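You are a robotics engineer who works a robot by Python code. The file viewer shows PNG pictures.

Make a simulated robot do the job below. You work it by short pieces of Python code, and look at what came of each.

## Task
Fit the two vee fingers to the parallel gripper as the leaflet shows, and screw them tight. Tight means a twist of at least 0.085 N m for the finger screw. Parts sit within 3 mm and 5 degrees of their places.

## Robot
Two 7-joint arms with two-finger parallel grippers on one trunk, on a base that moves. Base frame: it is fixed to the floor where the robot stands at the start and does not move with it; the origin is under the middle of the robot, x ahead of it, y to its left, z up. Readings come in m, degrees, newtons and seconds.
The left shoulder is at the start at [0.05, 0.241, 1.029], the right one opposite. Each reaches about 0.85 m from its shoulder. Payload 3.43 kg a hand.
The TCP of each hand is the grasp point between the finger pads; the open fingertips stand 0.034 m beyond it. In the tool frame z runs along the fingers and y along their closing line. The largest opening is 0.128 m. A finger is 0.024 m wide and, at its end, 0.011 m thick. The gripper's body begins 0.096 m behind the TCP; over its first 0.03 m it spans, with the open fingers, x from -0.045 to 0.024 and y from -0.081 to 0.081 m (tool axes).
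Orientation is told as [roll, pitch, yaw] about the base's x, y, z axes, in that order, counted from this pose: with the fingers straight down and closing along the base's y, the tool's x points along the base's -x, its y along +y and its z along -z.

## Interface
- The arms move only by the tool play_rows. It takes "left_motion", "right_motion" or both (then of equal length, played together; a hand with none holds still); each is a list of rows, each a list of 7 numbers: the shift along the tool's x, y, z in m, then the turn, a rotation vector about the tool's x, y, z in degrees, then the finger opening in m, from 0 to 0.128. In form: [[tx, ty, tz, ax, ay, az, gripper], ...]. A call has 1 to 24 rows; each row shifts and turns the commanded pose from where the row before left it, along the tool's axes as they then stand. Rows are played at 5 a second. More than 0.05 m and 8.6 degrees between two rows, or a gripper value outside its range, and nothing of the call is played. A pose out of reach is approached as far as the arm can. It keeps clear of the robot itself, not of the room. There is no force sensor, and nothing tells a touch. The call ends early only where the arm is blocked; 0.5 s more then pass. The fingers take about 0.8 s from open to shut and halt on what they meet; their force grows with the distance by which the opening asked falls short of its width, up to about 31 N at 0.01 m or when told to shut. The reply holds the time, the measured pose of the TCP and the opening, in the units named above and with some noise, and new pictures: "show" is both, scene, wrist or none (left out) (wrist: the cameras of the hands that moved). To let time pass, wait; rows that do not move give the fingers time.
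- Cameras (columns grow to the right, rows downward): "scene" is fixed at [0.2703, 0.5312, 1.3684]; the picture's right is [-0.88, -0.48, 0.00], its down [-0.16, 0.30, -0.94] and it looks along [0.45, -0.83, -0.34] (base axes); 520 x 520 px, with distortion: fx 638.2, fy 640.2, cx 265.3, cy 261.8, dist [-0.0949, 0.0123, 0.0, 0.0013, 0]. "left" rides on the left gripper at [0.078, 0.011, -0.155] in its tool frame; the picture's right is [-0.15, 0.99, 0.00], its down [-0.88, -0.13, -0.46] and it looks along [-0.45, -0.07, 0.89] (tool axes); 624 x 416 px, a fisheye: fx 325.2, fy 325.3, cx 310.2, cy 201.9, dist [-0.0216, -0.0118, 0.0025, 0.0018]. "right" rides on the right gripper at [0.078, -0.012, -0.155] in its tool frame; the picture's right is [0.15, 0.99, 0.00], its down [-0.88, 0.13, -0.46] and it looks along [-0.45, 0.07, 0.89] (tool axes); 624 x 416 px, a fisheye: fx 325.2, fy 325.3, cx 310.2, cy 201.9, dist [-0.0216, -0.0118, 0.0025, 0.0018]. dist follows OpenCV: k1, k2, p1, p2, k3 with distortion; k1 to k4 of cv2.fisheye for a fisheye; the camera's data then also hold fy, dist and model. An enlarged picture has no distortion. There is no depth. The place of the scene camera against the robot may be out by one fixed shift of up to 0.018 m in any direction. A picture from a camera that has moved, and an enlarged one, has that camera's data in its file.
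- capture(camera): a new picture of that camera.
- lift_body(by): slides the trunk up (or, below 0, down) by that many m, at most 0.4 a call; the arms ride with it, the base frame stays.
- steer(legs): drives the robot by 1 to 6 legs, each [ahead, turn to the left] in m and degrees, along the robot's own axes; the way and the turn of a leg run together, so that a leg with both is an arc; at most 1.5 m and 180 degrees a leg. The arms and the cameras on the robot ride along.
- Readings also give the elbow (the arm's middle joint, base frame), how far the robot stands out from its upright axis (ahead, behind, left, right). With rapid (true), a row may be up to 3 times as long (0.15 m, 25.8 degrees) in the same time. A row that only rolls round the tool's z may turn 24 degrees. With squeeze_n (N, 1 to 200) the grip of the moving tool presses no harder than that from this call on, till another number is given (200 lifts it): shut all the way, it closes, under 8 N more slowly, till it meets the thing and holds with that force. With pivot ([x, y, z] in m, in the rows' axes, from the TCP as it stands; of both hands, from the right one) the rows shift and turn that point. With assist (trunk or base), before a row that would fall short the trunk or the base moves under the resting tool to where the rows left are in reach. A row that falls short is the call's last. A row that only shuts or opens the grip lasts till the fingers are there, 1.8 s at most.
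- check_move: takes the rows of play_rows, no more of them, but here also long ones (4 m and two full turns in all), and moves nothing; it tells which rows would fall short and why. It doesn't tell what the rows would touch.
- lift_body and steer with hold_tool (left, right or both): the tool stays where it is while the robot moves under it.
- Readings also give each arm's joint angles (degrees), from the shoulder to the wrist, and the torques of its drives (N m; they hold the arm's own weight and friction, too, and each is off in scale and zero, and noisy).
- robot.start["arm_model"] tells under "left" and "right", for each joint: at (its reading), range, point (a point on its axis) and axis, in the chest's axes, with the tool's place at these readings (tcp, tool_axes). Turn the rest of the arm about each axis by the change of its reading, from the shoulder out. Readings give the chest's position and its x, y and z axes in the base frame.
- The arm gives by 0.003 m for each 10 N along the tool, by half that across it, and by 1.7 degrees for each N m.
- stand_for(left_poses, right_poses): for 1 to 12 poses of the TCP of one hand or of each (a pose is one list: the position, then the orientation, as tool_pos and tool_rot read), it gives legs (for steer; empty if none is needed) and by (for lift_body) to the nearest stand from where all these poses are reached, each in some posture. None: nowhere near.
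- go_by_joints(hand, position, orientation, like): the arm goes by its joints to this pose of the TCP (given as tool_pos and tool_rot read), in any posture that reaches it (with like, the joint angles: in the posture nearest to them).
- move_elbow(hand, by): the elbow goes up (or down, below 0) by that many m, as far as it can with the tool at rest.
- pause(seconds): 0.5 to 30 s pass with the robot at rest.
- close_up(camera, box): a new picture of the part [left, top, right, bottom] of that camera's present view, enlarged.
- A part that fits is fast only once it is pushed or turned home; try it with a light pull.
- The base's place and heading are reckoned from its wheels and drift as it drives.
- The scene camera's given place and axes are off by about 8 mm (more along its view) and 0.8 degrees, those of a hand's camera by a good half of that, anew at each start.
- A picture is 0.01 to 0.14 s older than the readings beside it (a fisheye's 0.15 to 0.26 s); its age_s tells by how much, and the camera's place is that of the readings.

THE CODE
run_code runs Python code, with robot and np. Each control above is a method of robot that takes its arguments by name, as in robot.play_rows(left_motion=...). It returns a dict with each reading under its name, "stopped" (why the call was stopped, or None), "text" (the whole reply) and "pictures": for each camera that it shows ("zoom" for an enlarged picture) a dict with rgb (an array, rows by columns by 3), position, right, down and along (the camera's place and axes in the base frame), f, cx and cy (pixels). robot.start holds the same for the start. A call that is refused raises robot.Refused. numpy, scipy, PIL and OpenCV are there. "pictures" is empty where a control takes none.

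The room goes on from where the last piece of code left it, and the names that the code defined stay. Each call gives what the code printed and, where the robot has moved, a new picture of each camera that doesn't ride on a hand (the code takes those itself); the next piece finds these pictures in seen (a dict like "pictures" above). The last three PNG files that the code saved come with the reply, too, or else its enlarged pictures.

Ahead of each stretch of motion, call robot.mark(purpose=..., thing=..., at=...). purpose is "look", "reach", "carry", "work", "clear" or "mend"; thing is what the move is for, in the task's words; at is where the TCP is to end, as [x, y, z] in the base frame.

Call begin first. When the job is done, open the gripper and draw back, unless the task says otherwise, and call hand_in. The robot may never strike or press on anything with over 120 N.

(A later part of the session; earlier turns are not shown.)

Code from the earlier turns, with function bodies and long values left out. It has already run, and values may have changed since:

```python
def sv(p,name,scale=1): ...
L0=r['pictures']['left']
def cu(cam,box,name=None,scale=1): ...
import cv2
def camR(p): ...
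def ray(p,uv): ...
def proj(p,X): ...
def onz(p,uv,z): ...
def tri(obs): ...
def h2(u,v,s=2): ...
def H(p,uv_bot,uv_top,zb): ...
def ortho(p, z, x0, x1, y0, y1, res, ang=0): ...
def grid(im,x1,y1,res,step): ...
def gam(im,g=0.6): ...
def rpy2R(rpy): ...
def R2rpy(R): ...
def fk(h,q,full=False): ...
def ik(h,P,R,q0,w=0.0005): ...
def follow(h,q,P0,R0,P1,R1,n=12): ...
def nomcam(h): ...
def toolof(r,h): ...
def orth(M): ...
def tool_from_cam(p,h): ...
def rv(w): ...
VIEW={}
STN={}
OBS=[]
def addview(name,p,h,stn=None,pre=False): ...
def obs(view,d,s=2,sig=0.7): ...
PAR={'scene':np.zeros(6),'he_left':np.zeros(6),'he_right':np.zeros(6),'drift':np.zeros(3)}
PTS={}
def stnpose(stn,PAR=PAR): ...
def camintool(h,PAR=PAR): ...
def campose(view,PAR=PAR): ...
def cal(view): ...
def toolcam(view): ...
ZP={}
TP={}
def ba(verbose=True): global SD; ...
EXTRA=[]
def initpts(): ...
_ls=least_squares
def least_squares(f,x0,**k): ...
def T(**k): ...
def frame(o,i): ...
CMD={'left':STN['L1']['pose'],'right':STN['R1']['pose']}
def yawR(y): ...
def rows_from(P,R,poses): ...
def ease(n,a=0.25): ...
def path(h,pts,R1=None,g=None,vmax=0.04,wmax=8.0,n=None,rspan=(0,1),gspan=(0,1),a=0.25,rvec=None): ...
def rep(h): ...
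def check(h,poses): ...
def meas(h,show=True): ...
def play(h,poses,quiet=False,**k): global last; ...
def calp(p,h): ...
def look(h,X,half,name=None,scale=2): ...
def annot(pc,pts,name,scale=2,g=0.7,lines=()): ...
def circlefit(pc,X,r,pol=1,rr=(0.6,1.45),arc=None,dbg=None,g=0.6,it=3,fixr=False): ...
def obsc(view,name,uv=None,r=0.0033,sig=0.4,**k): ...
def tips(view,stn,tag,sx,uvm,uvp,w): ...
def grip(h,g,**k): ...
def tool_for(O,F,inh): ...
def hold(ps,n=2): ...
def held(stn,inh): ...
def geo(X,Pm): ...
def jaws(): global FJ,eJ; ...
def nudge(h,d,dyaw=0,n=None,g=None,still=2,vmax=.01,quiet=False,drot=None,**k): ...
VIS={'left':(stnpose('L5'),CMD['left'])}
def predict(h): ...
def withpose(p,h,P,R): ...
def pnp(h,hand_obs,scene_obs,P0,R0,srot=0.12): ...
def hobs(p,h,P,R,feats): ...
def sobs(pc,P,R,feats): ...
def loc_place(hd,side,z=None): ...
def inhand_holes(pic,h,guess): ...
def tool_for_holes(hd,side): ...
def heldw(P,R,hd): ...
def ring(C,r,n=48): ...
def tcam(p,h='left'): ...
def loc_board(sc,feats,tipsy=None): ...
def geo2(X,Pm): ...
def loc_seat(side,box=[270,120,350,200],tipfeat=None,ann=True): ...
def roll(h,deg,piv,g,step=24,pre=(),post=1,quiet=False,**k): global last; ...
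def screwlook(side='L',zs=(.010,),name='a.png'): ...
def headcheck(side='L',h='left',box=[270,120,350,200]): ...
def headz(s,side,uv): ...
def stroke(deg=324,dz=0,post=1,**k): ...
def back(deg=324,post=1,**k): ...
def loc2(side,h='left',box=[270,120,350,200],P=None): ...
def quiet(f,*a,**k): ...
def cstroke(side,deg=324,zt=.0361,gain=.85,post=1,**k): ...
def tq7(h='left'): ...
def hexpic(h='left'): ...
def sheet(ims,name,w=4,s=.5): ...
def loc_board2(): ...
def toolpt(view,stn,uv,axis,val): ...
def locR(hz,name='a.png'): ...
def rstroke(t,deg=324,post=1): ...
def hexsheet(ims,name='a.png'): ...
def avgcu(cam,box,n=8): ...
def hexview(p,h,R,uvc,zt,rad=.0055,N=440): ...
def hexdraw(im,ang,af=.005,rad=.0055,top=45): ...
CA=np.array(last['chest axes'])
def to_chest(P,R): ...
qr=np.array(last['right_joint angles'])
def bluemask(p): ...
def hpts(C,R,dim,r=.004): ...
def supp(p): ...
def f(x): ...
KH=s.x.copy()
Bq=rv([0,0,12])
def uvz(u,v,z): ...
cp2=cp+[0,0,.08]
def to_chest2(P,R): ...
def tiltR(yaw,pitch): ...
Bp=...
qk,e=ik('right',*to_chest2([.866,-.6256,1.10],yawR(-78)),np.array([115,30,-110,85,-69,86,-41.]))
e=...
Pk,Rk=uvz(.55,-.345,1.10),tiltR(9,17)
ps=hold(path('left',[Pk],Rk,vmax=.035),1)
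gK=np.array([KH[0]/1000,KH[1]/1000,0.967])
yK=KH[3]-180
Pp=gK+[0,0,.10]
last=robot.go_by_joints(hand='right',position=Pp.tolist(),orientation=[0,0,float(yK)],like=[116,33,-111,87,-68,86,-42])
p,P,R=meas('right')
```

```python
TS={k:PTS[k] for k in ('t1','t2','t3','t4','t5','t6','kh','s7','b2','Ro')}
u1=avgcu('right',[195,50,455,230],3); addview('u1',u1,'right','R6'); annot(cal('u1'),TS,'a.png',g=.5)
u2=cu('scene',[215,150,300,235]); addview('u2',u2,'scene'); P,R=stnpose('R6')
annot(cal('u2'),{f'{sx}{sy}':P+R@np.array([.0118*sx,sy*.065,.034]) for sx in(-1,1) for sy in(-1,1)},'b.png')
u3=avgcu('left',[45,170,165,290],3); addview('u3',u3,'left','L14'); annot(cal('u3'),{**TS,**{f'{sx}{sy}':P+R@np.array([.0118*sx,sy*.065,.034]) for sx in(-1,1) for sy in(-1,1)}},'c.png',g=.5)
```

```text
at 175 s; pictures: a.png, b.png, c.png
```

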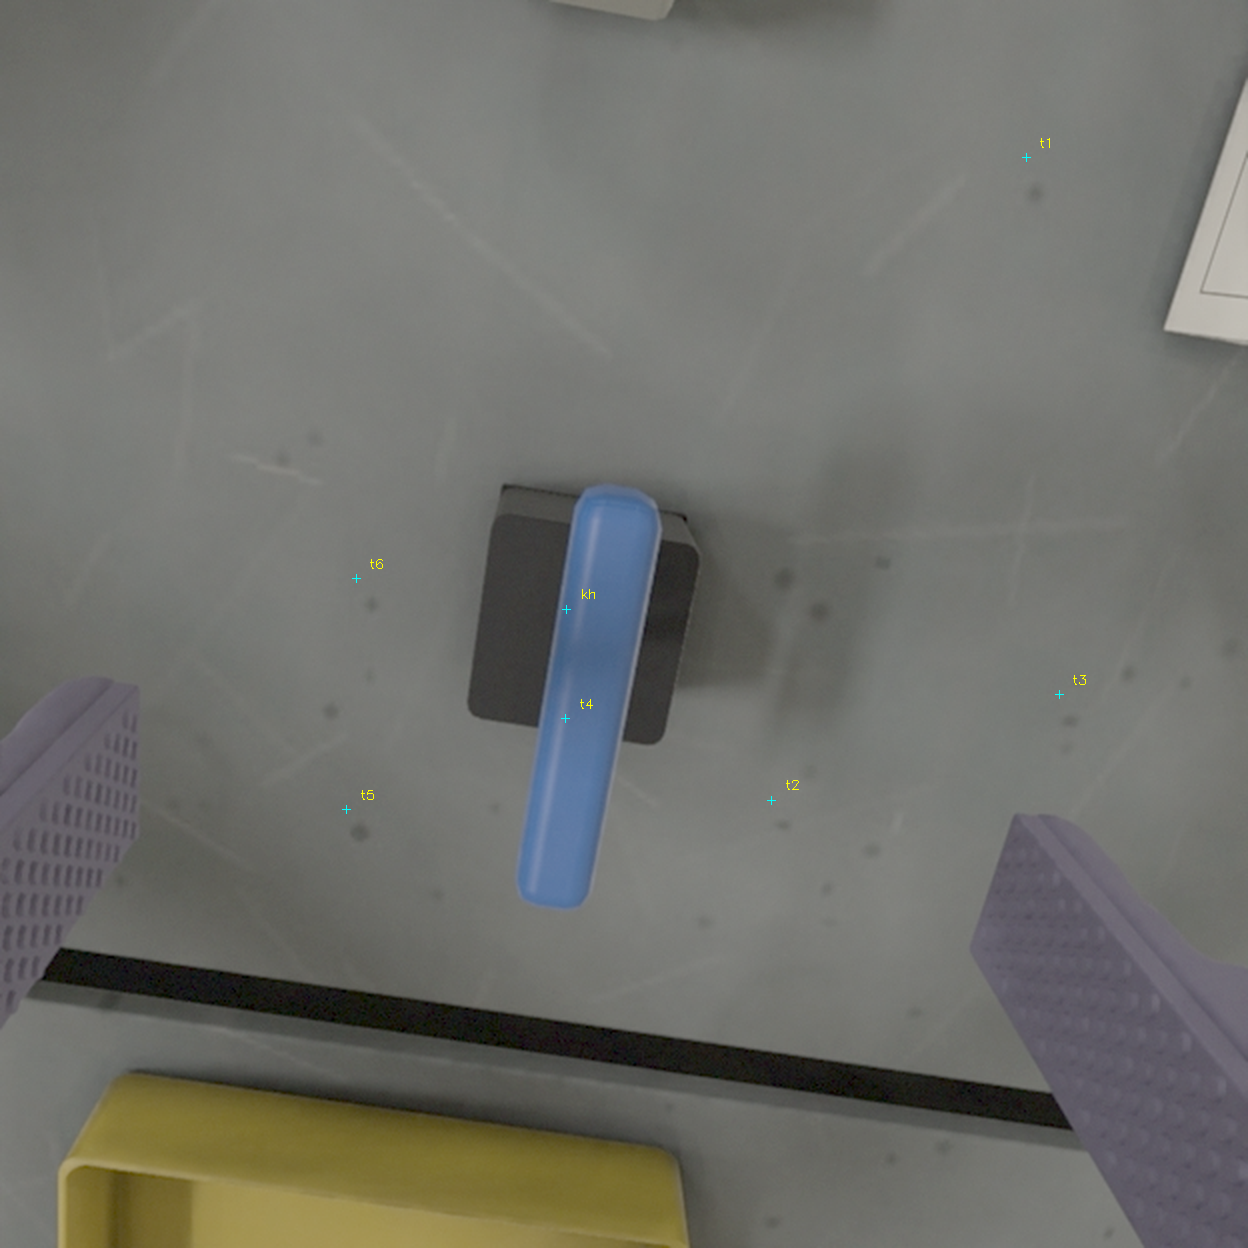

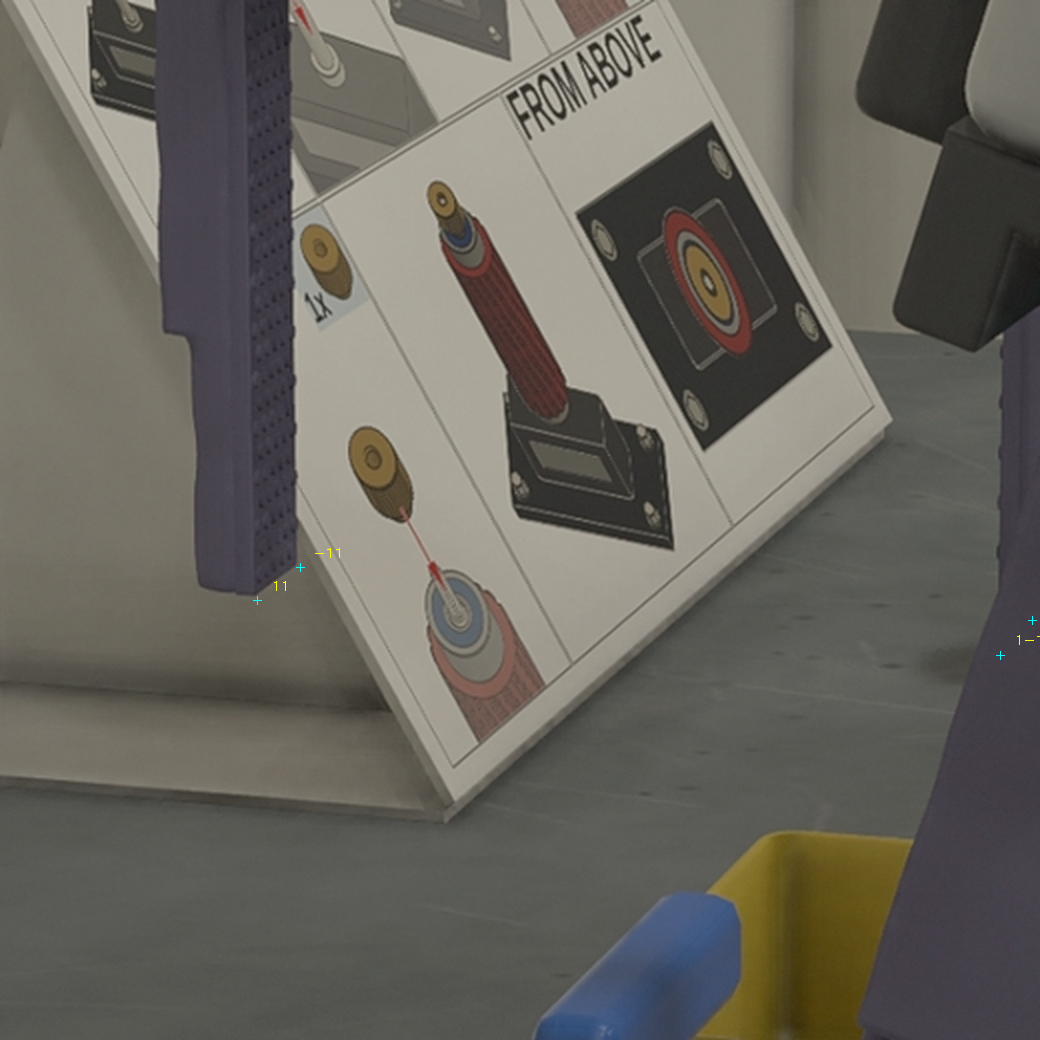

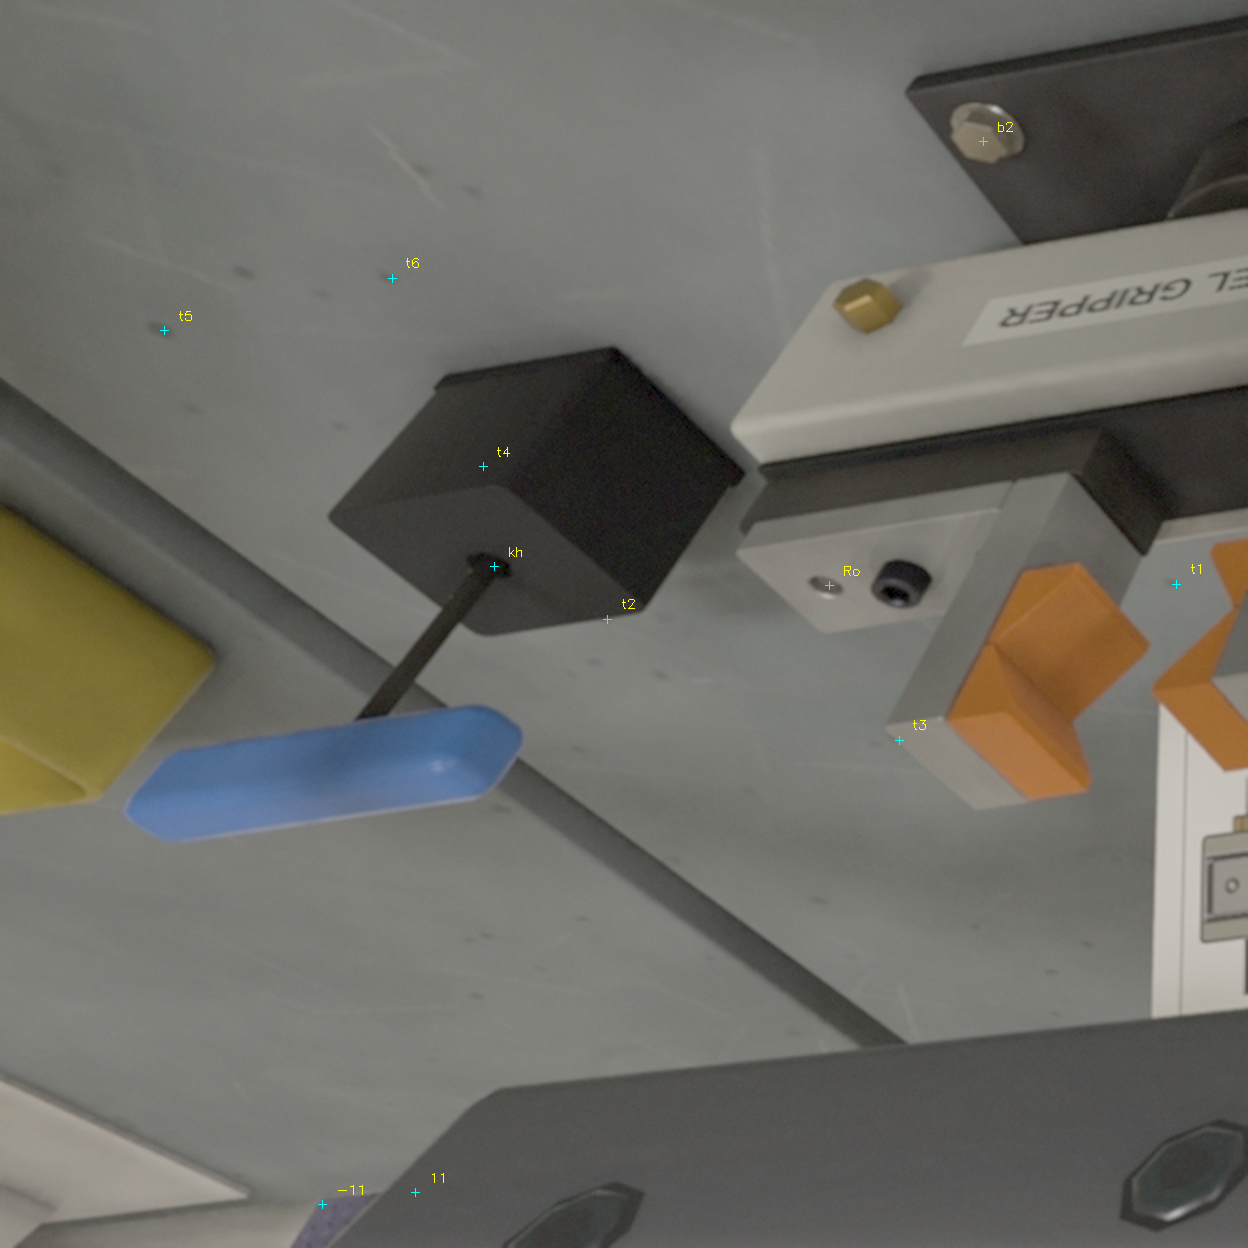

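```python
obs('u1',dict(t1=(1035,193),t2=(783,825),t3=(1070,721),t5=(359,833),t6=(371,604)),sig=1.0)
tips('u1','R6','tr6a',1,(138,685),(1016,814),.13); tips('u1','R6','tr6b',-1,(138,833),(970,948),.13)
obs('u2',{'tr6a+':(253,594),'tr6b+':(296,561)},sig=1.5)
obs('u3',dict(t5=(160,328),t6=(388,277),kh=(489,565),b2=(980,140)),sig=1.0); obs('u3',dict(Ro=(826,585)),sig=1.0)
obs('lk2',dict(Lo=(843,510.5)),sig=.4)
ZP['Ro']='seat'
EXTRA.append(lambda X,Pm:(X('Ro')-X('pRo'))[:2]/.00015)
ba(); P,R=stnpose('R6'); print(P,R2rpy(R),(P-CMD['right'][0])*1000)
for n in TP:
    if n[:3]=='tr6': print(n,np.round(R.T@(PTS[n]-P)*1000,2))
```

```text
z5 n 15 rms 0.31 {}
z8 n 5 rms 0.37 {}
a1 n 18 rms 0.33 {}
a3 n 21 rms 0.33 {}
zl n 8 rms 0.16 {}
zr n 6 rms 0.21 {}
z6 n 8 rms 0.28 {}
a2 n 12 rms 0.23 {}
a5 n 10 rms 0.41 {}
b1 n 6 rms 0.24 {}
b2 n 7 rms 0.23 {}
b3 n 8 rms 0.34 {}
c3 n 3 rms 0.06 {}
d2 n 5 rms 0.29 {}
d1 n 2 rms 0.31 {}
d3 n 6 rms 0.14 {}
e1 n 8 rms 0.35 {}
f1 n 4 rms 0.16 {}
k1 n 5 rms 0.25 {}
k2 n 3 rms 0.22 {}
k3 n 6 rms 0.53 {}
j1 n 1 rms 0.77 {}
n2 n 4 rms 0.38 {}
n1 n 1 rms 0.35 {}
n3 n 5 rms 0.35 {}
o1 n 4 rms 0.23 {}
o3 n 6 rms 0.25 {}
lk2 n 3 rms 0.47 {}
a4 n 7 rms 0.24 {}
rk n 5 rms 0.25 {}
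lk n 3 rms 0.30 {}
u1 n 9 rms 0.61 {}
u2 n 2 rms 1.37 {'tr6b+': [1.1, 1.9]}
u3 n 5 rms 0.23 {}
scene [ -3.39 -19.74  -6.21  -0.21   0.1   -0.38] +- [1.56 1.46 1.37 0.05 0.07 0.08]
he_left [-3.09  2.11  2.11  0.06 -0.09 -0.43] +- [0.36 0.28 0.36 0.07 0.08 0.08]
he_right [-1.01 -3.01  0.61  0.55 -0.05 -0.12] +- [0.58 0.42 0.95 0.09 0.11 0.09]
drift [-10.57  -3.83  -0.85] +- [1.55 2.25 0.18]
s_L0 [-0.34  0.12  0.39 -0.04 -0.02  0.03] +- [1.07 1.05 1.   0.12 0.12 0.13]
s_R0 [ 0.27 -0.14  0.06  0.01 -0.04 -0.05] +- [1.07 1.05 1.04 0.13 0.13 0.13]
s_L1 [ 0.01 -0.12  0.87 -0.07 -0.07  0.06] +- [0.7  0.61 0.67 0.09 0.1  0.06]
s_R1 [-0.01  0.41  0.24  0.07  0.01  0.04] +- [0.67 0.62 0.77 0.09 0.1  0.08]
z_foot [874.49] +- [0.47]
z_bscrew [866.6] +- [0.49]
z_jaw [948.89] +- [0.45]
z_pin [953.63] +- [0.44]
z_table [848.55] +- [0.51]
z_schead [877.36] +- [0.48]
s_L2 [ 0.97  0.87  0.43 -0.04 -0.05  0.07] +- [0.51 0.55 0.45 0.12 0.11 0.07]
s_L4 [ 0.49  0.66 -0.43  0.02 -0.03 -0.04] +- [0.49 0.52 0.52 0.15 0.14 0.09]
s_L5 [-0.84 -0.74 -0.99 -0.05  0.06  0.08] +- [0.41 0.42 0.45 0.1  0.11 0.08]
s_R2 [-0.   -1.14 -0.18  0.15  0.03  0.04] +- [0.9  0.84 1.02 0.1  0.12 0.09]
s_L6 [-0.04 -0.76 -0.02 -0.03  0.   -0.05] +- [0.6  0.65 0.76 0.15 0.15 0.14]
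s_L7 [-0.  0.  0. -0. -0.  0.] +- [1.2  1.2  1.2  0.15 0.15 0.15]
s_L8 [-0. -0.  0.  0.  0.  0.] +- [1.2  1.2  1.2  0.15 0.15 0.15]
s_R3 [ 0.  0. -0.  0.  0. -0.] +- [1.2  1.2  1.2  0.15 0.15 0.15]
s_L9 [ 0.54 -1.61 -0.36 -0.02  0.04  0.02] +- [0.44 0.44 0.49 0.14 0.14 0.09]
s_L10 [ 0.37 -0.14 -0.55 -0.02 -0.07 -0.02] +- [0.41 0.46 0.5  0.13 0.13 0.13]
z_seat [956.94] +- [0.43]
s_L11 [ 0.94 -0.29 -1.   -0.04 -0.01 -0.02] +- [0.49 0.49 0.53 0.13 0.14 0.11]
s_L12 [-0.  0. -0.  0.  0.  0.] +- [1.2  1.2  1.2  0.15 0.15 0.15]
s_R4 [ 0.  0. -0. -0. -0. -0.] +- [1.2  1.2  1.2  0.15 0.15 0.15]
s_R5 [ 0.13 -0.4   0.97  0.05 -0.18 -0.04] +- [0.84 0.86 1.01 0.11 0.12 0.1 ]
s_L13 [-0.55  0.14 -0.72 -0.04  0.01  0.02] +- [0.48 0.55 0.5  0.1  0.12 0.07]
s_R6 [-2.18  4.03  1.5   0.19  0.37  0.01] +- [0.73 1.04 0.62 0.15 0.16 0.11]
s_L14 [-0.    0.39 -0.09  0.01 -0.01  0.05] +- [0.93 0.78 0.92 0.1  0.13 0.1 ]
[ 0.8636 -0.6222  1.0672] [ -0.3579   0.1632 -77.7801] [-2.5122  3.3889  0.2272]
tr6a- [ 11.87 -66.04  33.78]
tr6a+ [11.86 66.01 33.77]
tr6b- [-11.6  -65.85  33.8 ]
tr6b+ [-11.6   65.85  33.79]
at 175 s; pictures: none, as the robot has not moved
```

```python
play('right',hold(path('right',[gK+[.001,-.0012,0]],g=0.036,vmax=.022,gspan=(0,.7)),3))
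p,P,R=meas('right')
v1=avgcu('right',[215,20,435,240],3); addview('v1',v1,'right','R7'); annot(cal('v1'),{k:PTS[k] for k in TS},'a.png',g=.5)
v2=cu('scene',[225,195,311,281]); addview('v2',v2,'scene'); w=last['right_gripper_width']/2+.001
FT={f'{sx}{sy}':P+R@np.array([.0118*sx,sy*w,.034]) for sx in(-1,1) for sy in(-1,1)}
annot(cal('v2'),FT,'b.png')
v3=avgcu('left',[45,180,145,280],3); addview('v3',v3,'left','L15'); annot(cal('v3'),{**{k:PTS[k] for k in TS},**FT},'c.png',g=.5)
```

```text
right t 177.3 pos [0.8692, -0.626, 0.9671] rot [0.0, 0.0, -77.9] w 0.0365 q [104.4, 33.8, -111.7, 89.7, -77.7, 76.9, -39.3] tq [15.37, -0.15, 4.54, -0.94, 0.08, 0.08, -0.12] chest [0.3389, -0.5434, 1.2083]
right cam-derived [ 0.8684 -0.6275  0.9653] [  0.02  -0.03 -77.89] minus cmd mm [ 1.25 -0.69 -1.65] deg [-0.03 -0.02  0.17]
at 177 s; pictures: scene, a.png, b.png, c.png
```

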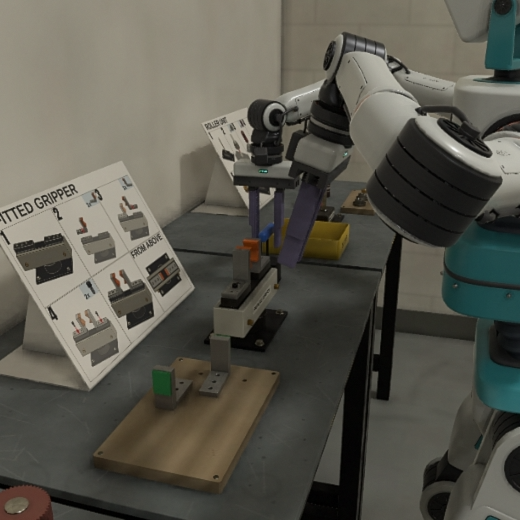

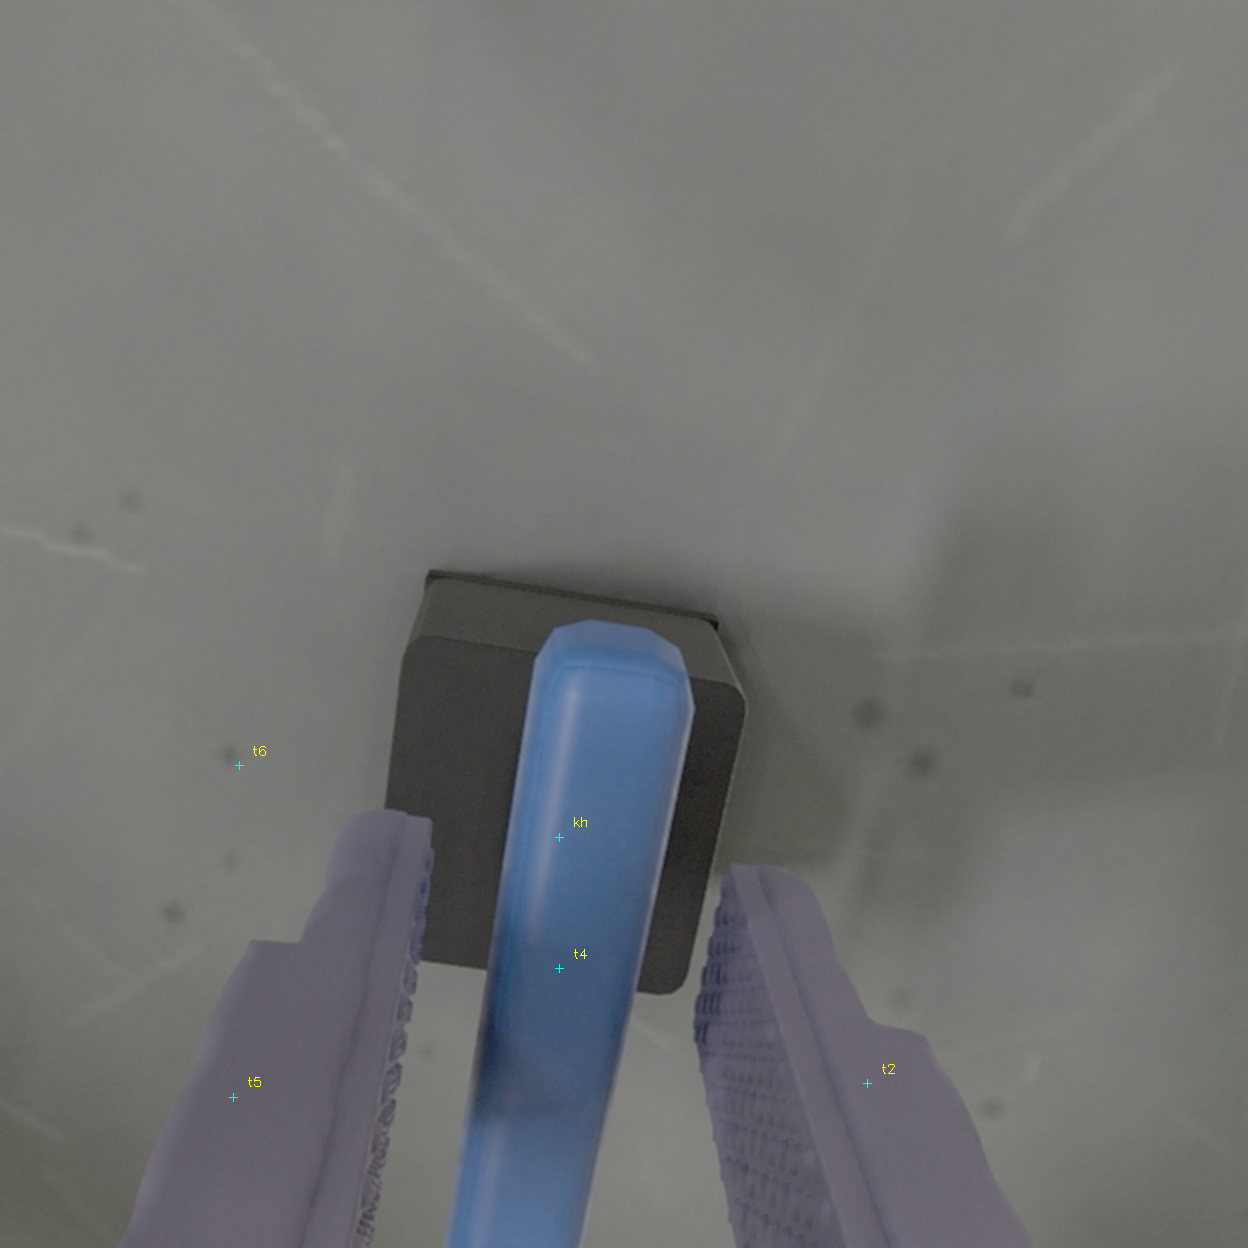

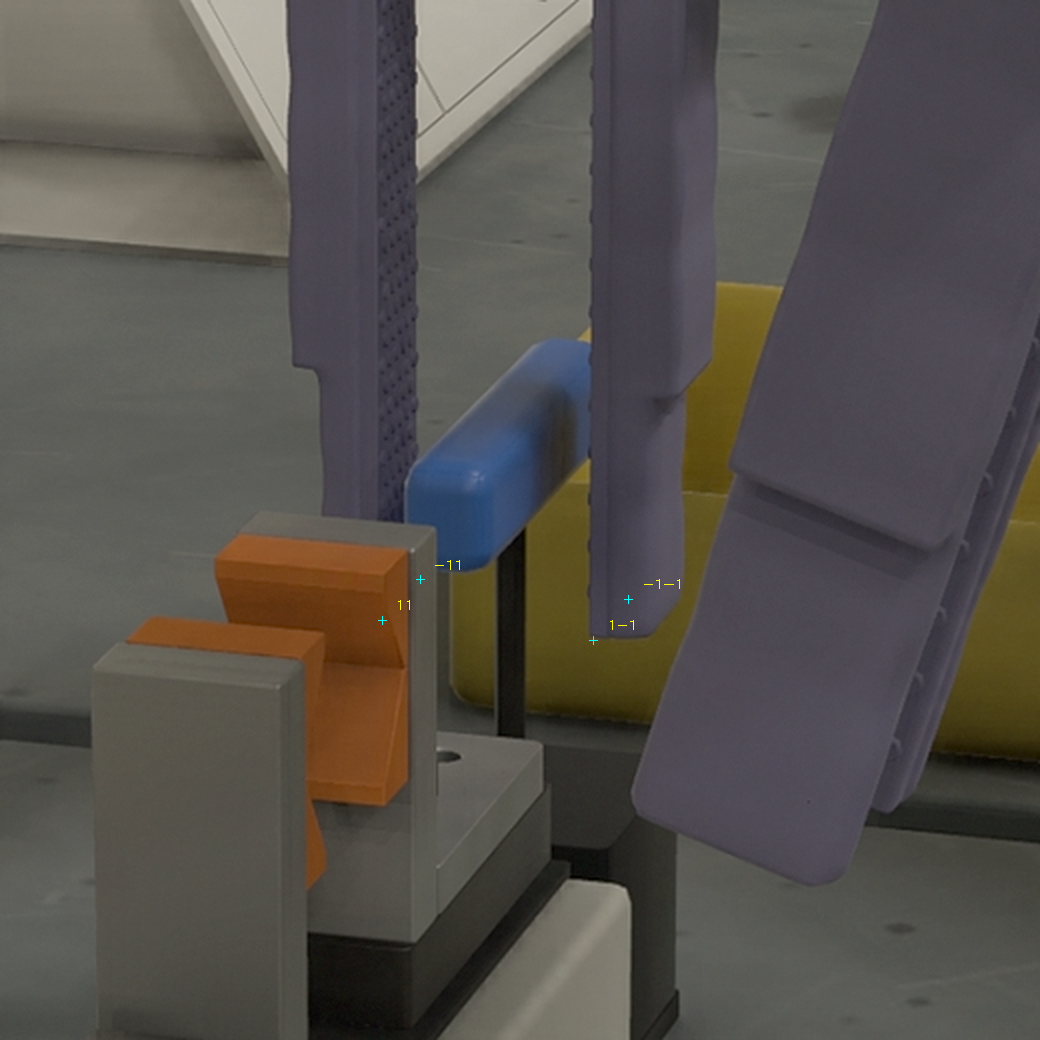

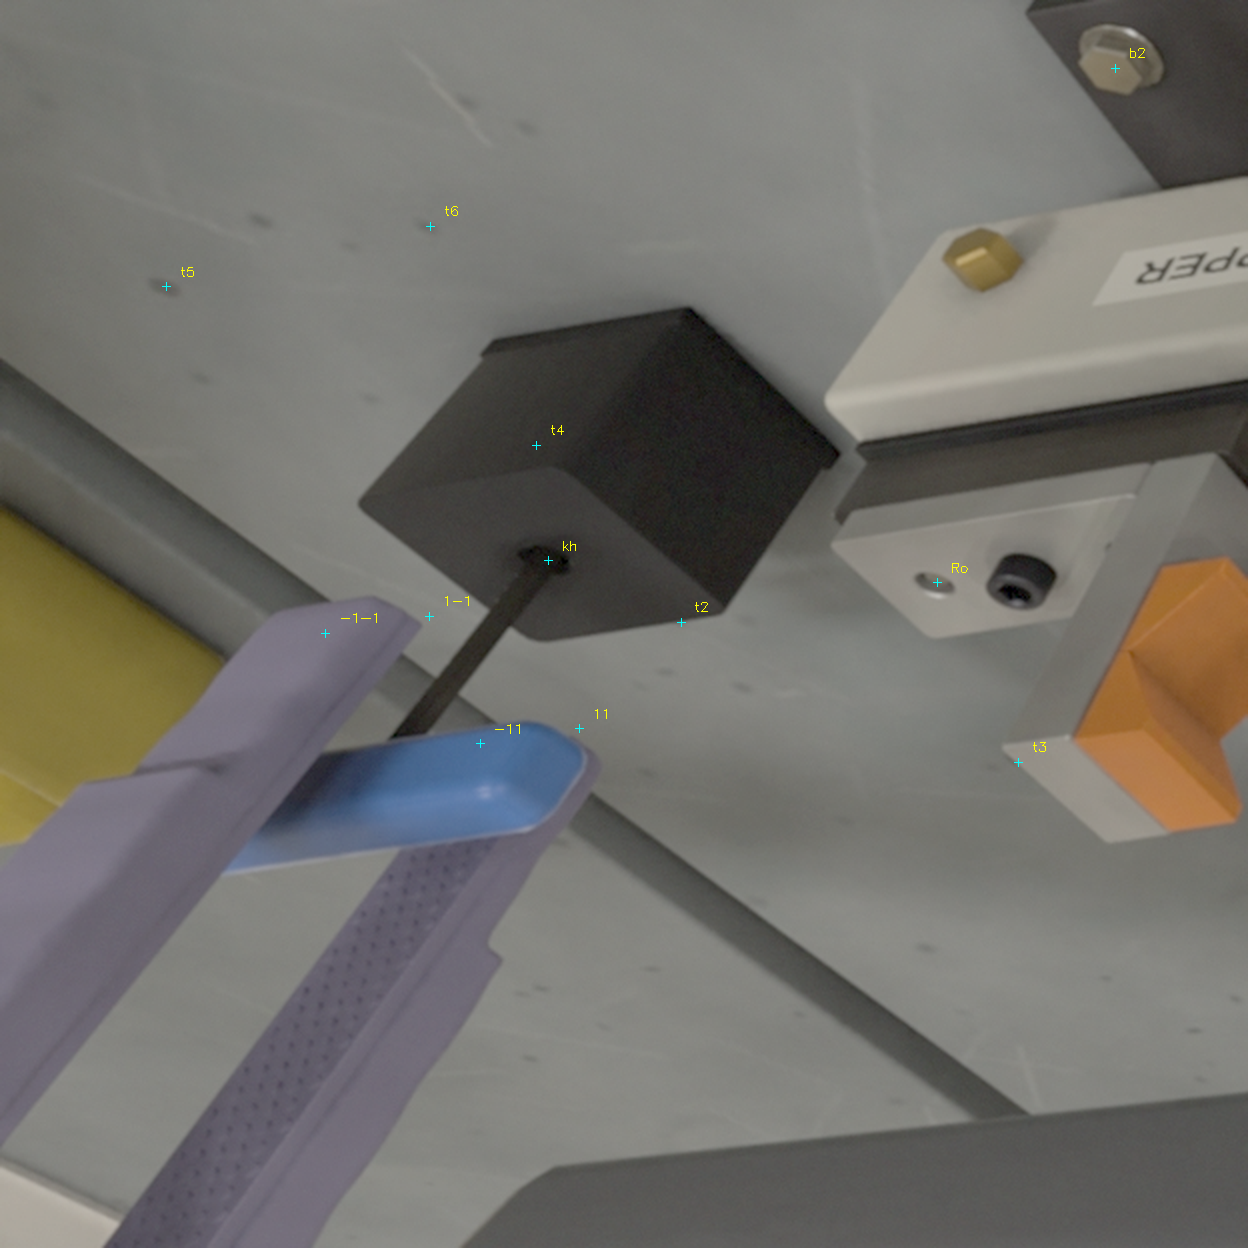

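```python
# let R6 float: re-base its nominal pose on the fitted one
STN['R6']['pose']=stnpose('R6'); PAR['s_R6']=np.zeros(6)
OBS[:]=[o for o in OBS if o[0]!='u2']
obs('v1',dict(t6=(230,756),t7=(868,713),t8=(921,763),t9=(1021,688),t10=(174,912),t11=(129,497)),sig=1.2)
obs('u1',dict(t7=(784,578),t8=(820,610),t9=(882,562),t10=(331,711),t11=(315,438)),sig=1.0)
obs('lk',dict(t7=(1187,593),t8=(1180,656),t10=(484,39)),sig=1.2) if False else None
for n in ('t7','t8','t9','t10','t11'): ZP[n]='table'
obs('v3',dict(t5=(165,287),t6=(428,225),kh=(544,560),b2=(1112,69),Ro=(935,584),t10=(260,220)),sig=1.0)
tips('v1','R7','tr7a',1,(431,819),(731,864),.0385)
obs('v2',{'tr7a-':(594,635)},sig=1.0); obs('v3',{'tr7a-':(421,623)},sig=1.2)
initpts(); ba(False); P,R=stnpose('R7'); VIS['right']=((P,R),CMD['right']); print(PAR['he_right'],PAR['s_R7'],PAR['s_R6'],P,R2rpy(R),(P-CMD['right'][0])*1000)
vs=[(cal(v),supp(VIEW[v][0])) for v in ('z7','rk','lk','a4','u3','u1')]
s=_ls(f,KH,loss='soft_l1'); KH=s.x.copy(); print(np.round(KH,2),np.sqrt((s.fun**2).mean()),PTS['kh'])
print('handle in tool',R.T@(KH[:3]/1000-P)*1000,'hole in tool',R.T@(PTS['kh']-P)*1000)
X=hpts(KH[:3]/1000,rv([0,0,KH[3]])@rv([KH[8],KH[9],0]),KH[4:7]/1000,KH[7]/1000)
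def hull(pc,X): uv=proj(pc,X); i=cv2.convexHull(uv.astype('f4'),returnPoints=False)[:,0]; return X[np.r_[i,i[0]]]
annot(cal('v1'),{k:PTS[k] for k in ('t6','t7','t8','t9','t10','t11')},'a.png',g=.5,lines=[hull(cal('v1'),X)])
```

```text
[-1.5172 -3.5424  1.6199  0.3712 -0.0381 -0.1486] [ 0.4552 -0.2994  0.7932  0.0219 -0.0573  0.0323] [-1.4261  0.4941 -0.8531  0.0661  0.1122 -0.0195] [ 0.8688 -0.6278  0.9661] [  0.0787  -0.0244 -77.8568] [ 1.7048 -0.9855 -0.8571]
[ 866.43 -625.75  961.61  101.99   84.12   15.53   19.44    4.86   -1.14   -0.11] 1.5977544424313215 [ 0.8662 -0.626   0.8997]
handle in tool [ 2.4681 -1.9329  4.5274] hole in tool [ 2.3322 -2.2527 66.4265]
at 177 s; pictures: a.png
```

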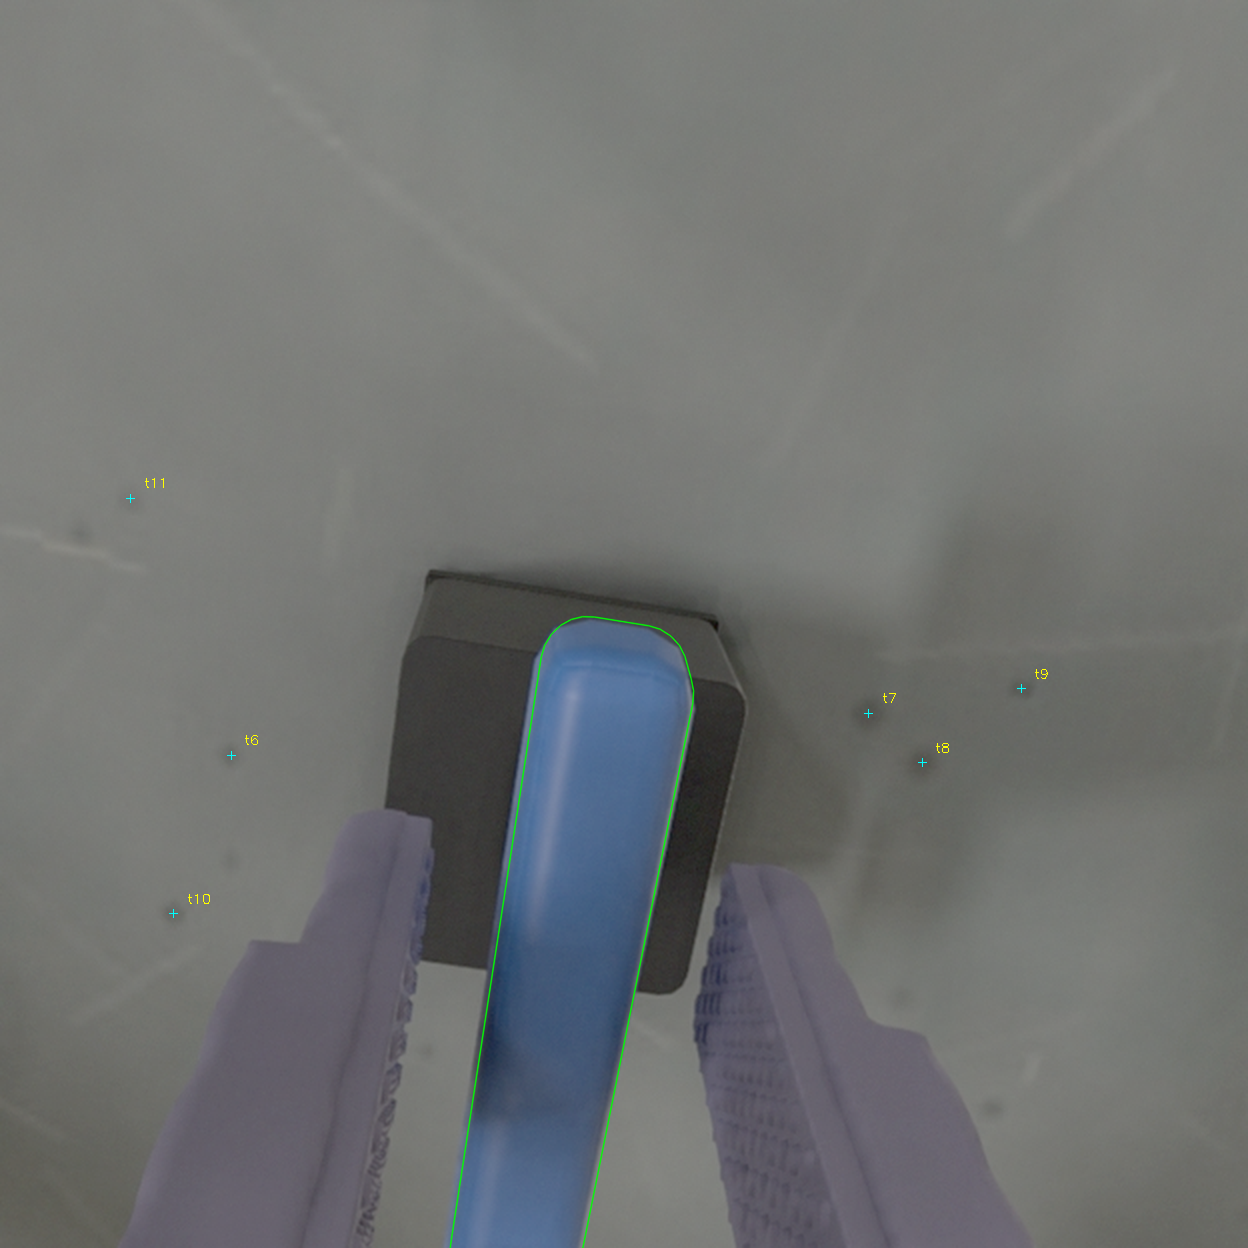

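```python
Pc,Rc=CMD['right']; Pn=Pc+R@np.array([.0022,-.0019,0]); Rn=rv([0,0,-.15])@Rc
play('right',[(Pn,Rn,0.036),(Pn,Rn,0.0)]+[(Pn,Rn,0.0)]*3)
keyhome=CMD['right']; keyhome_read=np.array(last['right_tool_pos'])
w0=avgcu('right',[215,20,435,240],2); addview('w0',w0,'right','R8')
robot.mark(purpose='carry',thing='hex key for the finger screws',at=(PTS['Lm']+[0,0,.115]).tolist())
play('right',hold(path('right',[Pn+[0,0,.095]],n=8,a=.4),2))
w1=avgcu('right',[215,20,435,240],2); addview('w1',w1,'right','R9'); P,R=stnpose('R9')
sv(np.hstack([gam(w0['rgb'],.5),gam(w1['rgb'],.5)]),'a.png')
w2=cu('scene',[228,170,314,256]); addview('w2',w2,'scene'); sv(gam(w2['rgb'],.6),'b.png',2)
w3=avgcu('left',[45,200,135,290],4); addview('w3',w3,'left','L16'); sv(gam(np.clip(w3['f32'],0,255),.45),'c.png',2)
```

```text
right t 178.8 pos [0.8651, -0.6239, 0.9663] rot [-0.1, -0.2, -78.4] w 0.015 q [104.5, 33.7, -111.7, 90.4, -77.8, 76.9, -38.1] tq [14.81, -0.77, 4.38, -0.98, 0.07, 0.03, -0.09] chest [0.3389, -0.5434, 1.2083]
right t 180.9 pos [0.8647, -0.625, 1.062] rot [-0.1, -0.2, -78.4] w 0.015 q [113.4, 33.6, -107.6, 88.2, -70.6, 86.9, -40.1] tq [15.01, -0.42, 4.57, -1.67, 0.07, 0.03, -0.12] chest [0.3389, -0.5435, 1.2077]
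at 181 s; pictures: scene, a.png, b.png, c.png
```

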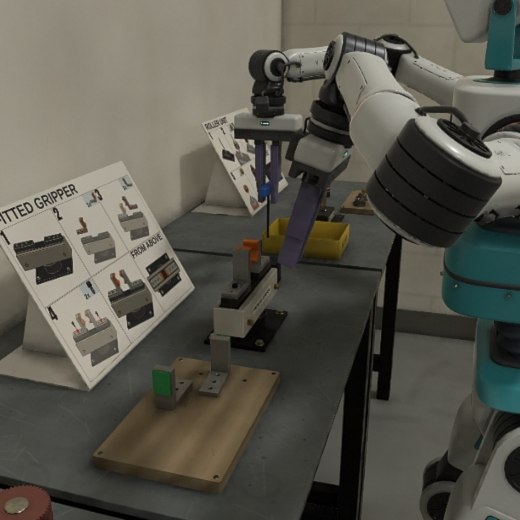

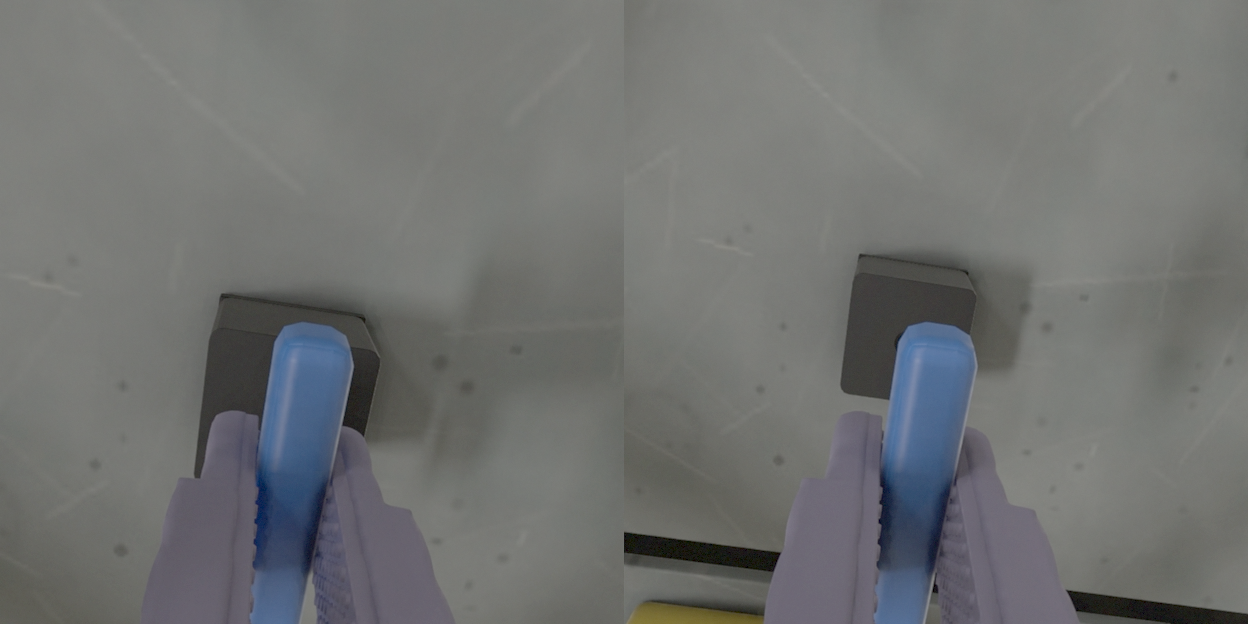

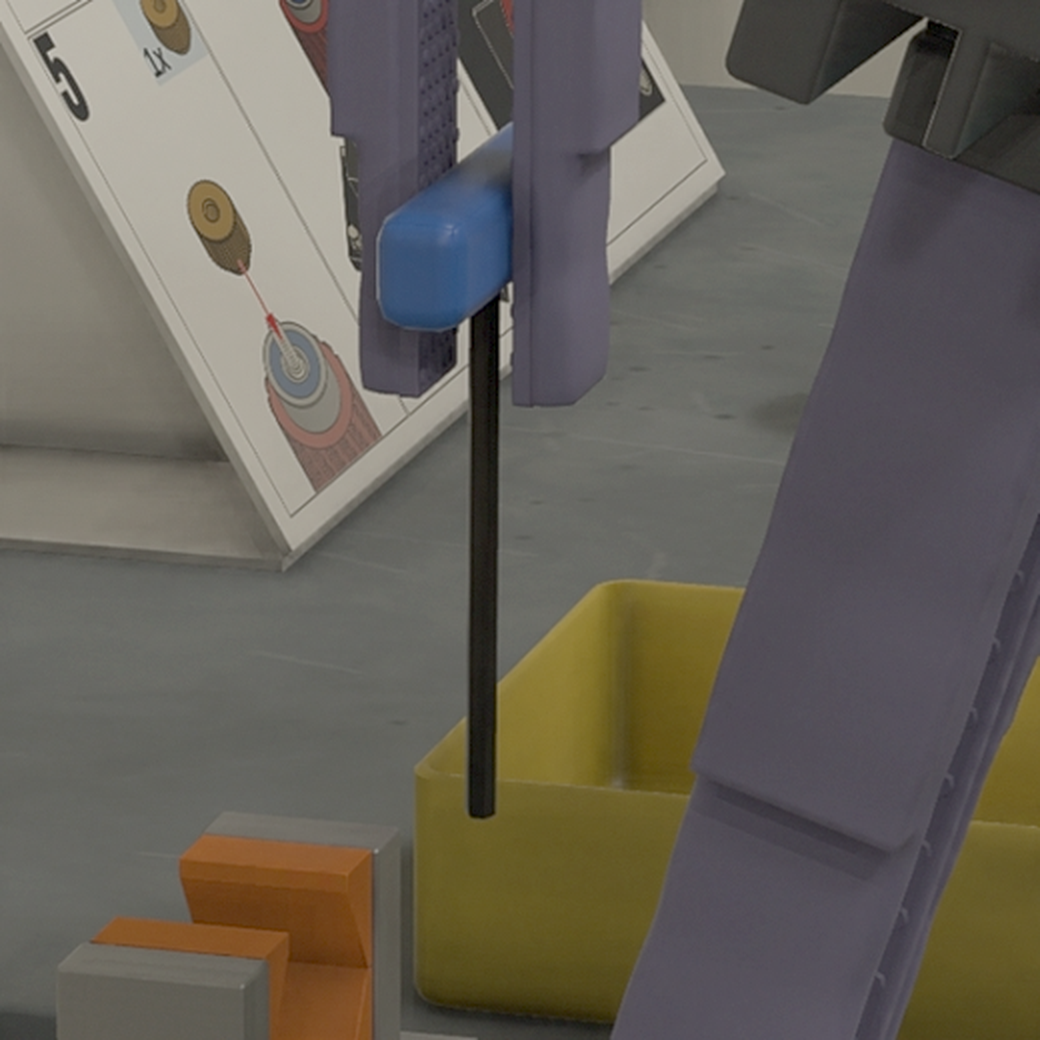

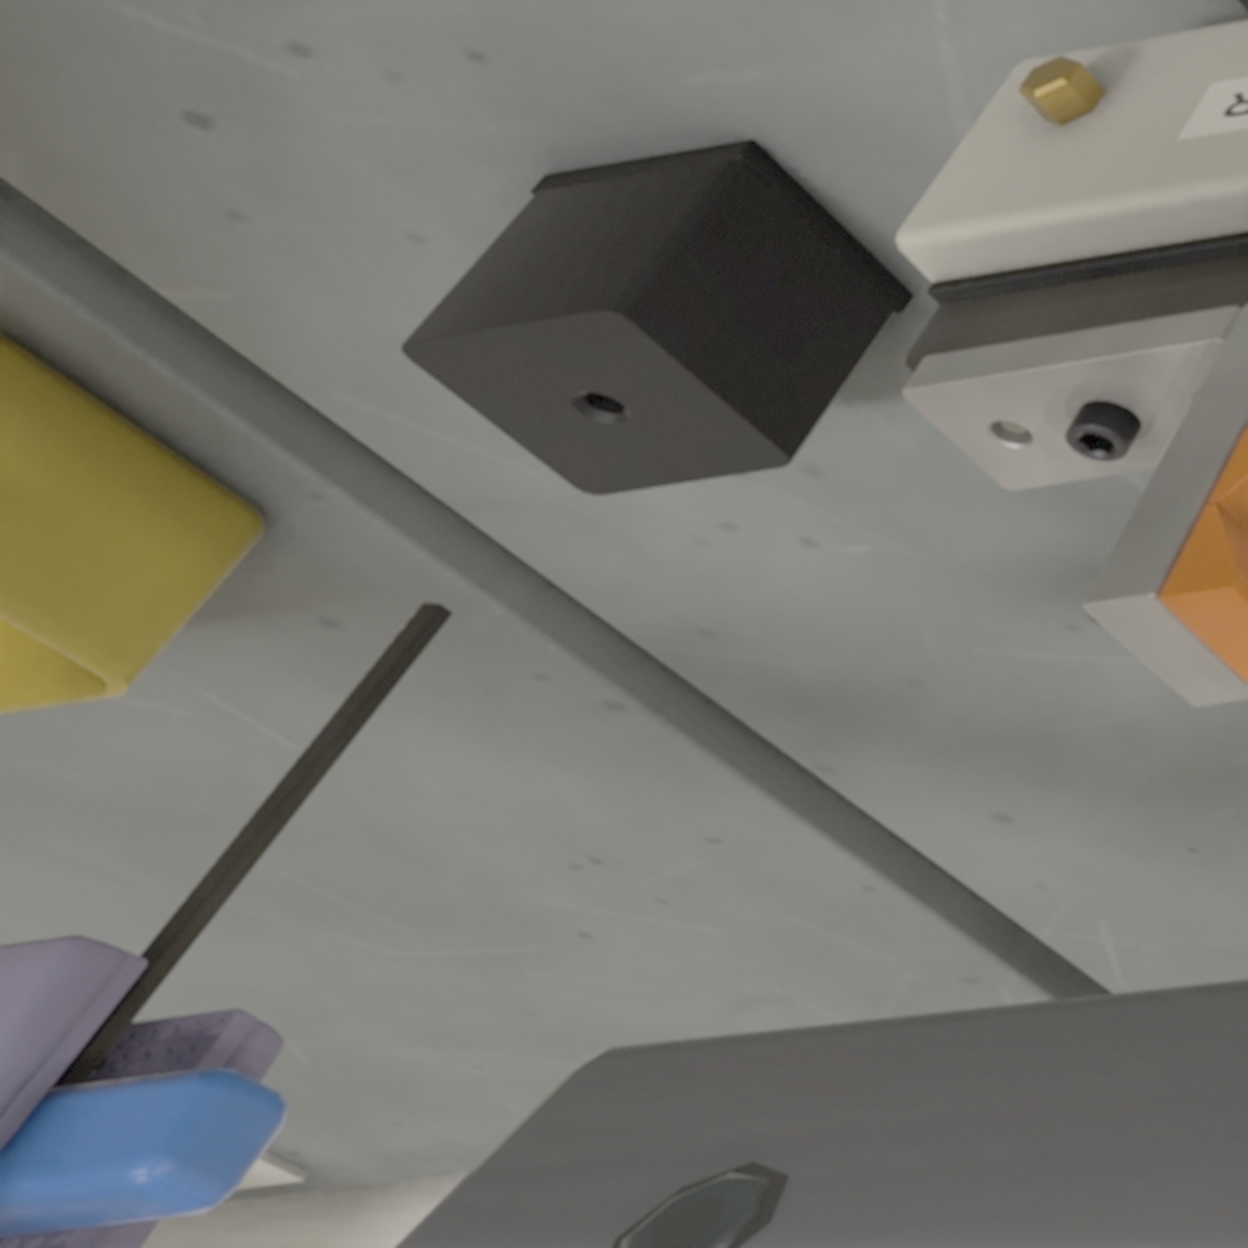

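```python
def speck(view,name,sig=1.0,rad=.0035):
    pc=cal(view); X=PTS[name].copy(); src=(pc['f32'] if 'f32' in pc else pc['rgb'].astype('f4')).mean(2)
    g=np.linspace(-.006,.006,61); U,V=np.meshgrid(g,g); uv=proj(pc,X+np.c_[U.ravel(),V.ravel(),0*U.ravel()]).reshape(61,61,2).astype('f4')
    im=cv2.remap(src,uv[...,0],uv[...,1],cv2.INTER_LINEAR,borderMode=cv2.BORDER_REPLICATE); d=cv2.GaussianBlur(im,(0,0),5)-cv2.GaussianBlur(im,(0,0),12)
    d[np.hypot(U,V)>rad]=0; i,j=np.unravel_index(d.argmin(),d.shape); u=proj(pc,X+[g[j],g[i],0])[0]; print(view,name,np.round([g[j]*1000,g[i]*1000],1),round(float(d.min()),2)); obs(view,{name:u},1,sig)
for n in ('t1','t5','t6','t9','t10','t11','t3'): speck('w1',n)
for n in ('t5','t6','t7','t8','t9','t10','t11'): speck('w0',n)
obs('w3',dict(t5=(197,120),t6=(475,56),t10=(299,49),kh=(601,407),Ro=(1011,434)),sig=.8)
obs('w2',{'tr9-':(514,404),'tr9+':(417,396),'ktip':(482,814)},sig=.8); obs('w3',{'tr9-':(147,961),'tr9+':(236,1011),'ktip':(435,610)},sig=1.0)
TP['tr9-']=('R9',np.array([.0118,-.0085,.034]),[.3,.3,.3]); TP['tr9+']=('R9',np.array([.0118,.0085,.034]),[.3,.3,.3])
obs('w3',{'tr9+':(236,1011)},sig=6)
ba(False); P,R=stnpose('R9'); VIS['right']=((P,R),CMD['right']); print(PAR['s_R9'],PAR['s_R8'],R2rpy(R),(P-CMD['right'][0])*1000)
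ktip=R.T@(PTS['ktip']-P); print('tip in tool',ktip*1000,SD['ktip'],PTS['ktip'])
P8,R8=stnpose('R8'); print('home',P8,'hole in tool at home',R8.T@(PTS['kh']-P8)*1000)
x1=avgcu('scene',[255,215,281,241],12); addview('x1',x1,'scene'); sv(np.clip(255*(x1['f32']/60)**.6,0,255).astype('u1'),'a.png',2)
uv=proj(calp(robot.capture(camera='left')['pictures']['left'],'left'),PTS['ktip']+[0,0,.012])[0]
x2=avgcu('left',[int(uv[0])-16,int(uv[1])-16,int(uv[0])+16,int(uv[1])+16],12); addview('x2',x2,'left','L16'); sv(np.clip(255*(x2['f32']/60)**.6,0,255).astype('u1'),'b.png',2); print(x1['f'],x2['f'])
```

```text
w1 t1 [-2.4 -0.2] -6.39
w1 t5 [-2.2  0.2] -6.72
w1 t6 [-2.2 -0.2] -5.85
w1 t9 [-2.2 -0.2] -6.16
w1 t10 [-2.2 -0.2] -6.46
w1 t11 [-2.  -0.8] -4.03
w1 t3 [-2.6  0.2] -5.97
w0 t5 [-1.8 -0.8] -6.62
w0 t6 [-1.8 -0.6] -5.7
w0 t7 [-0.8 -0.2] -4.31
w0 t8 [-1.  -0.4] -4.99
w0 t9 [-0.6 -0.4] -4.61
w0 t10 [-1.8 -0.8] -6.45
w0 t11 [-1.8 -0.8] -4.08
[ 1.5947  0.4244  0.7364 -0.025  -0.0222 -0.0641] [ 0.993   0.1344 -1.2397 -0.0099 -0.0261  0.0259] [ -0.0037  -0.1168 -78.4176] [-0.4085 -0.8989 -0.0442]
tip in tool [ -0.4143   0.4614 111.6531] [0.962  1.267  0.7493] [ 0.865  -0.6265  0.9503]
home [ 0.8651 -0.6256  0.9669] hole in tool at home [-0.2828  0.6228 67.2987]
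9604.6 2327.8
at 181 s; pictures: a.png, b.png
```

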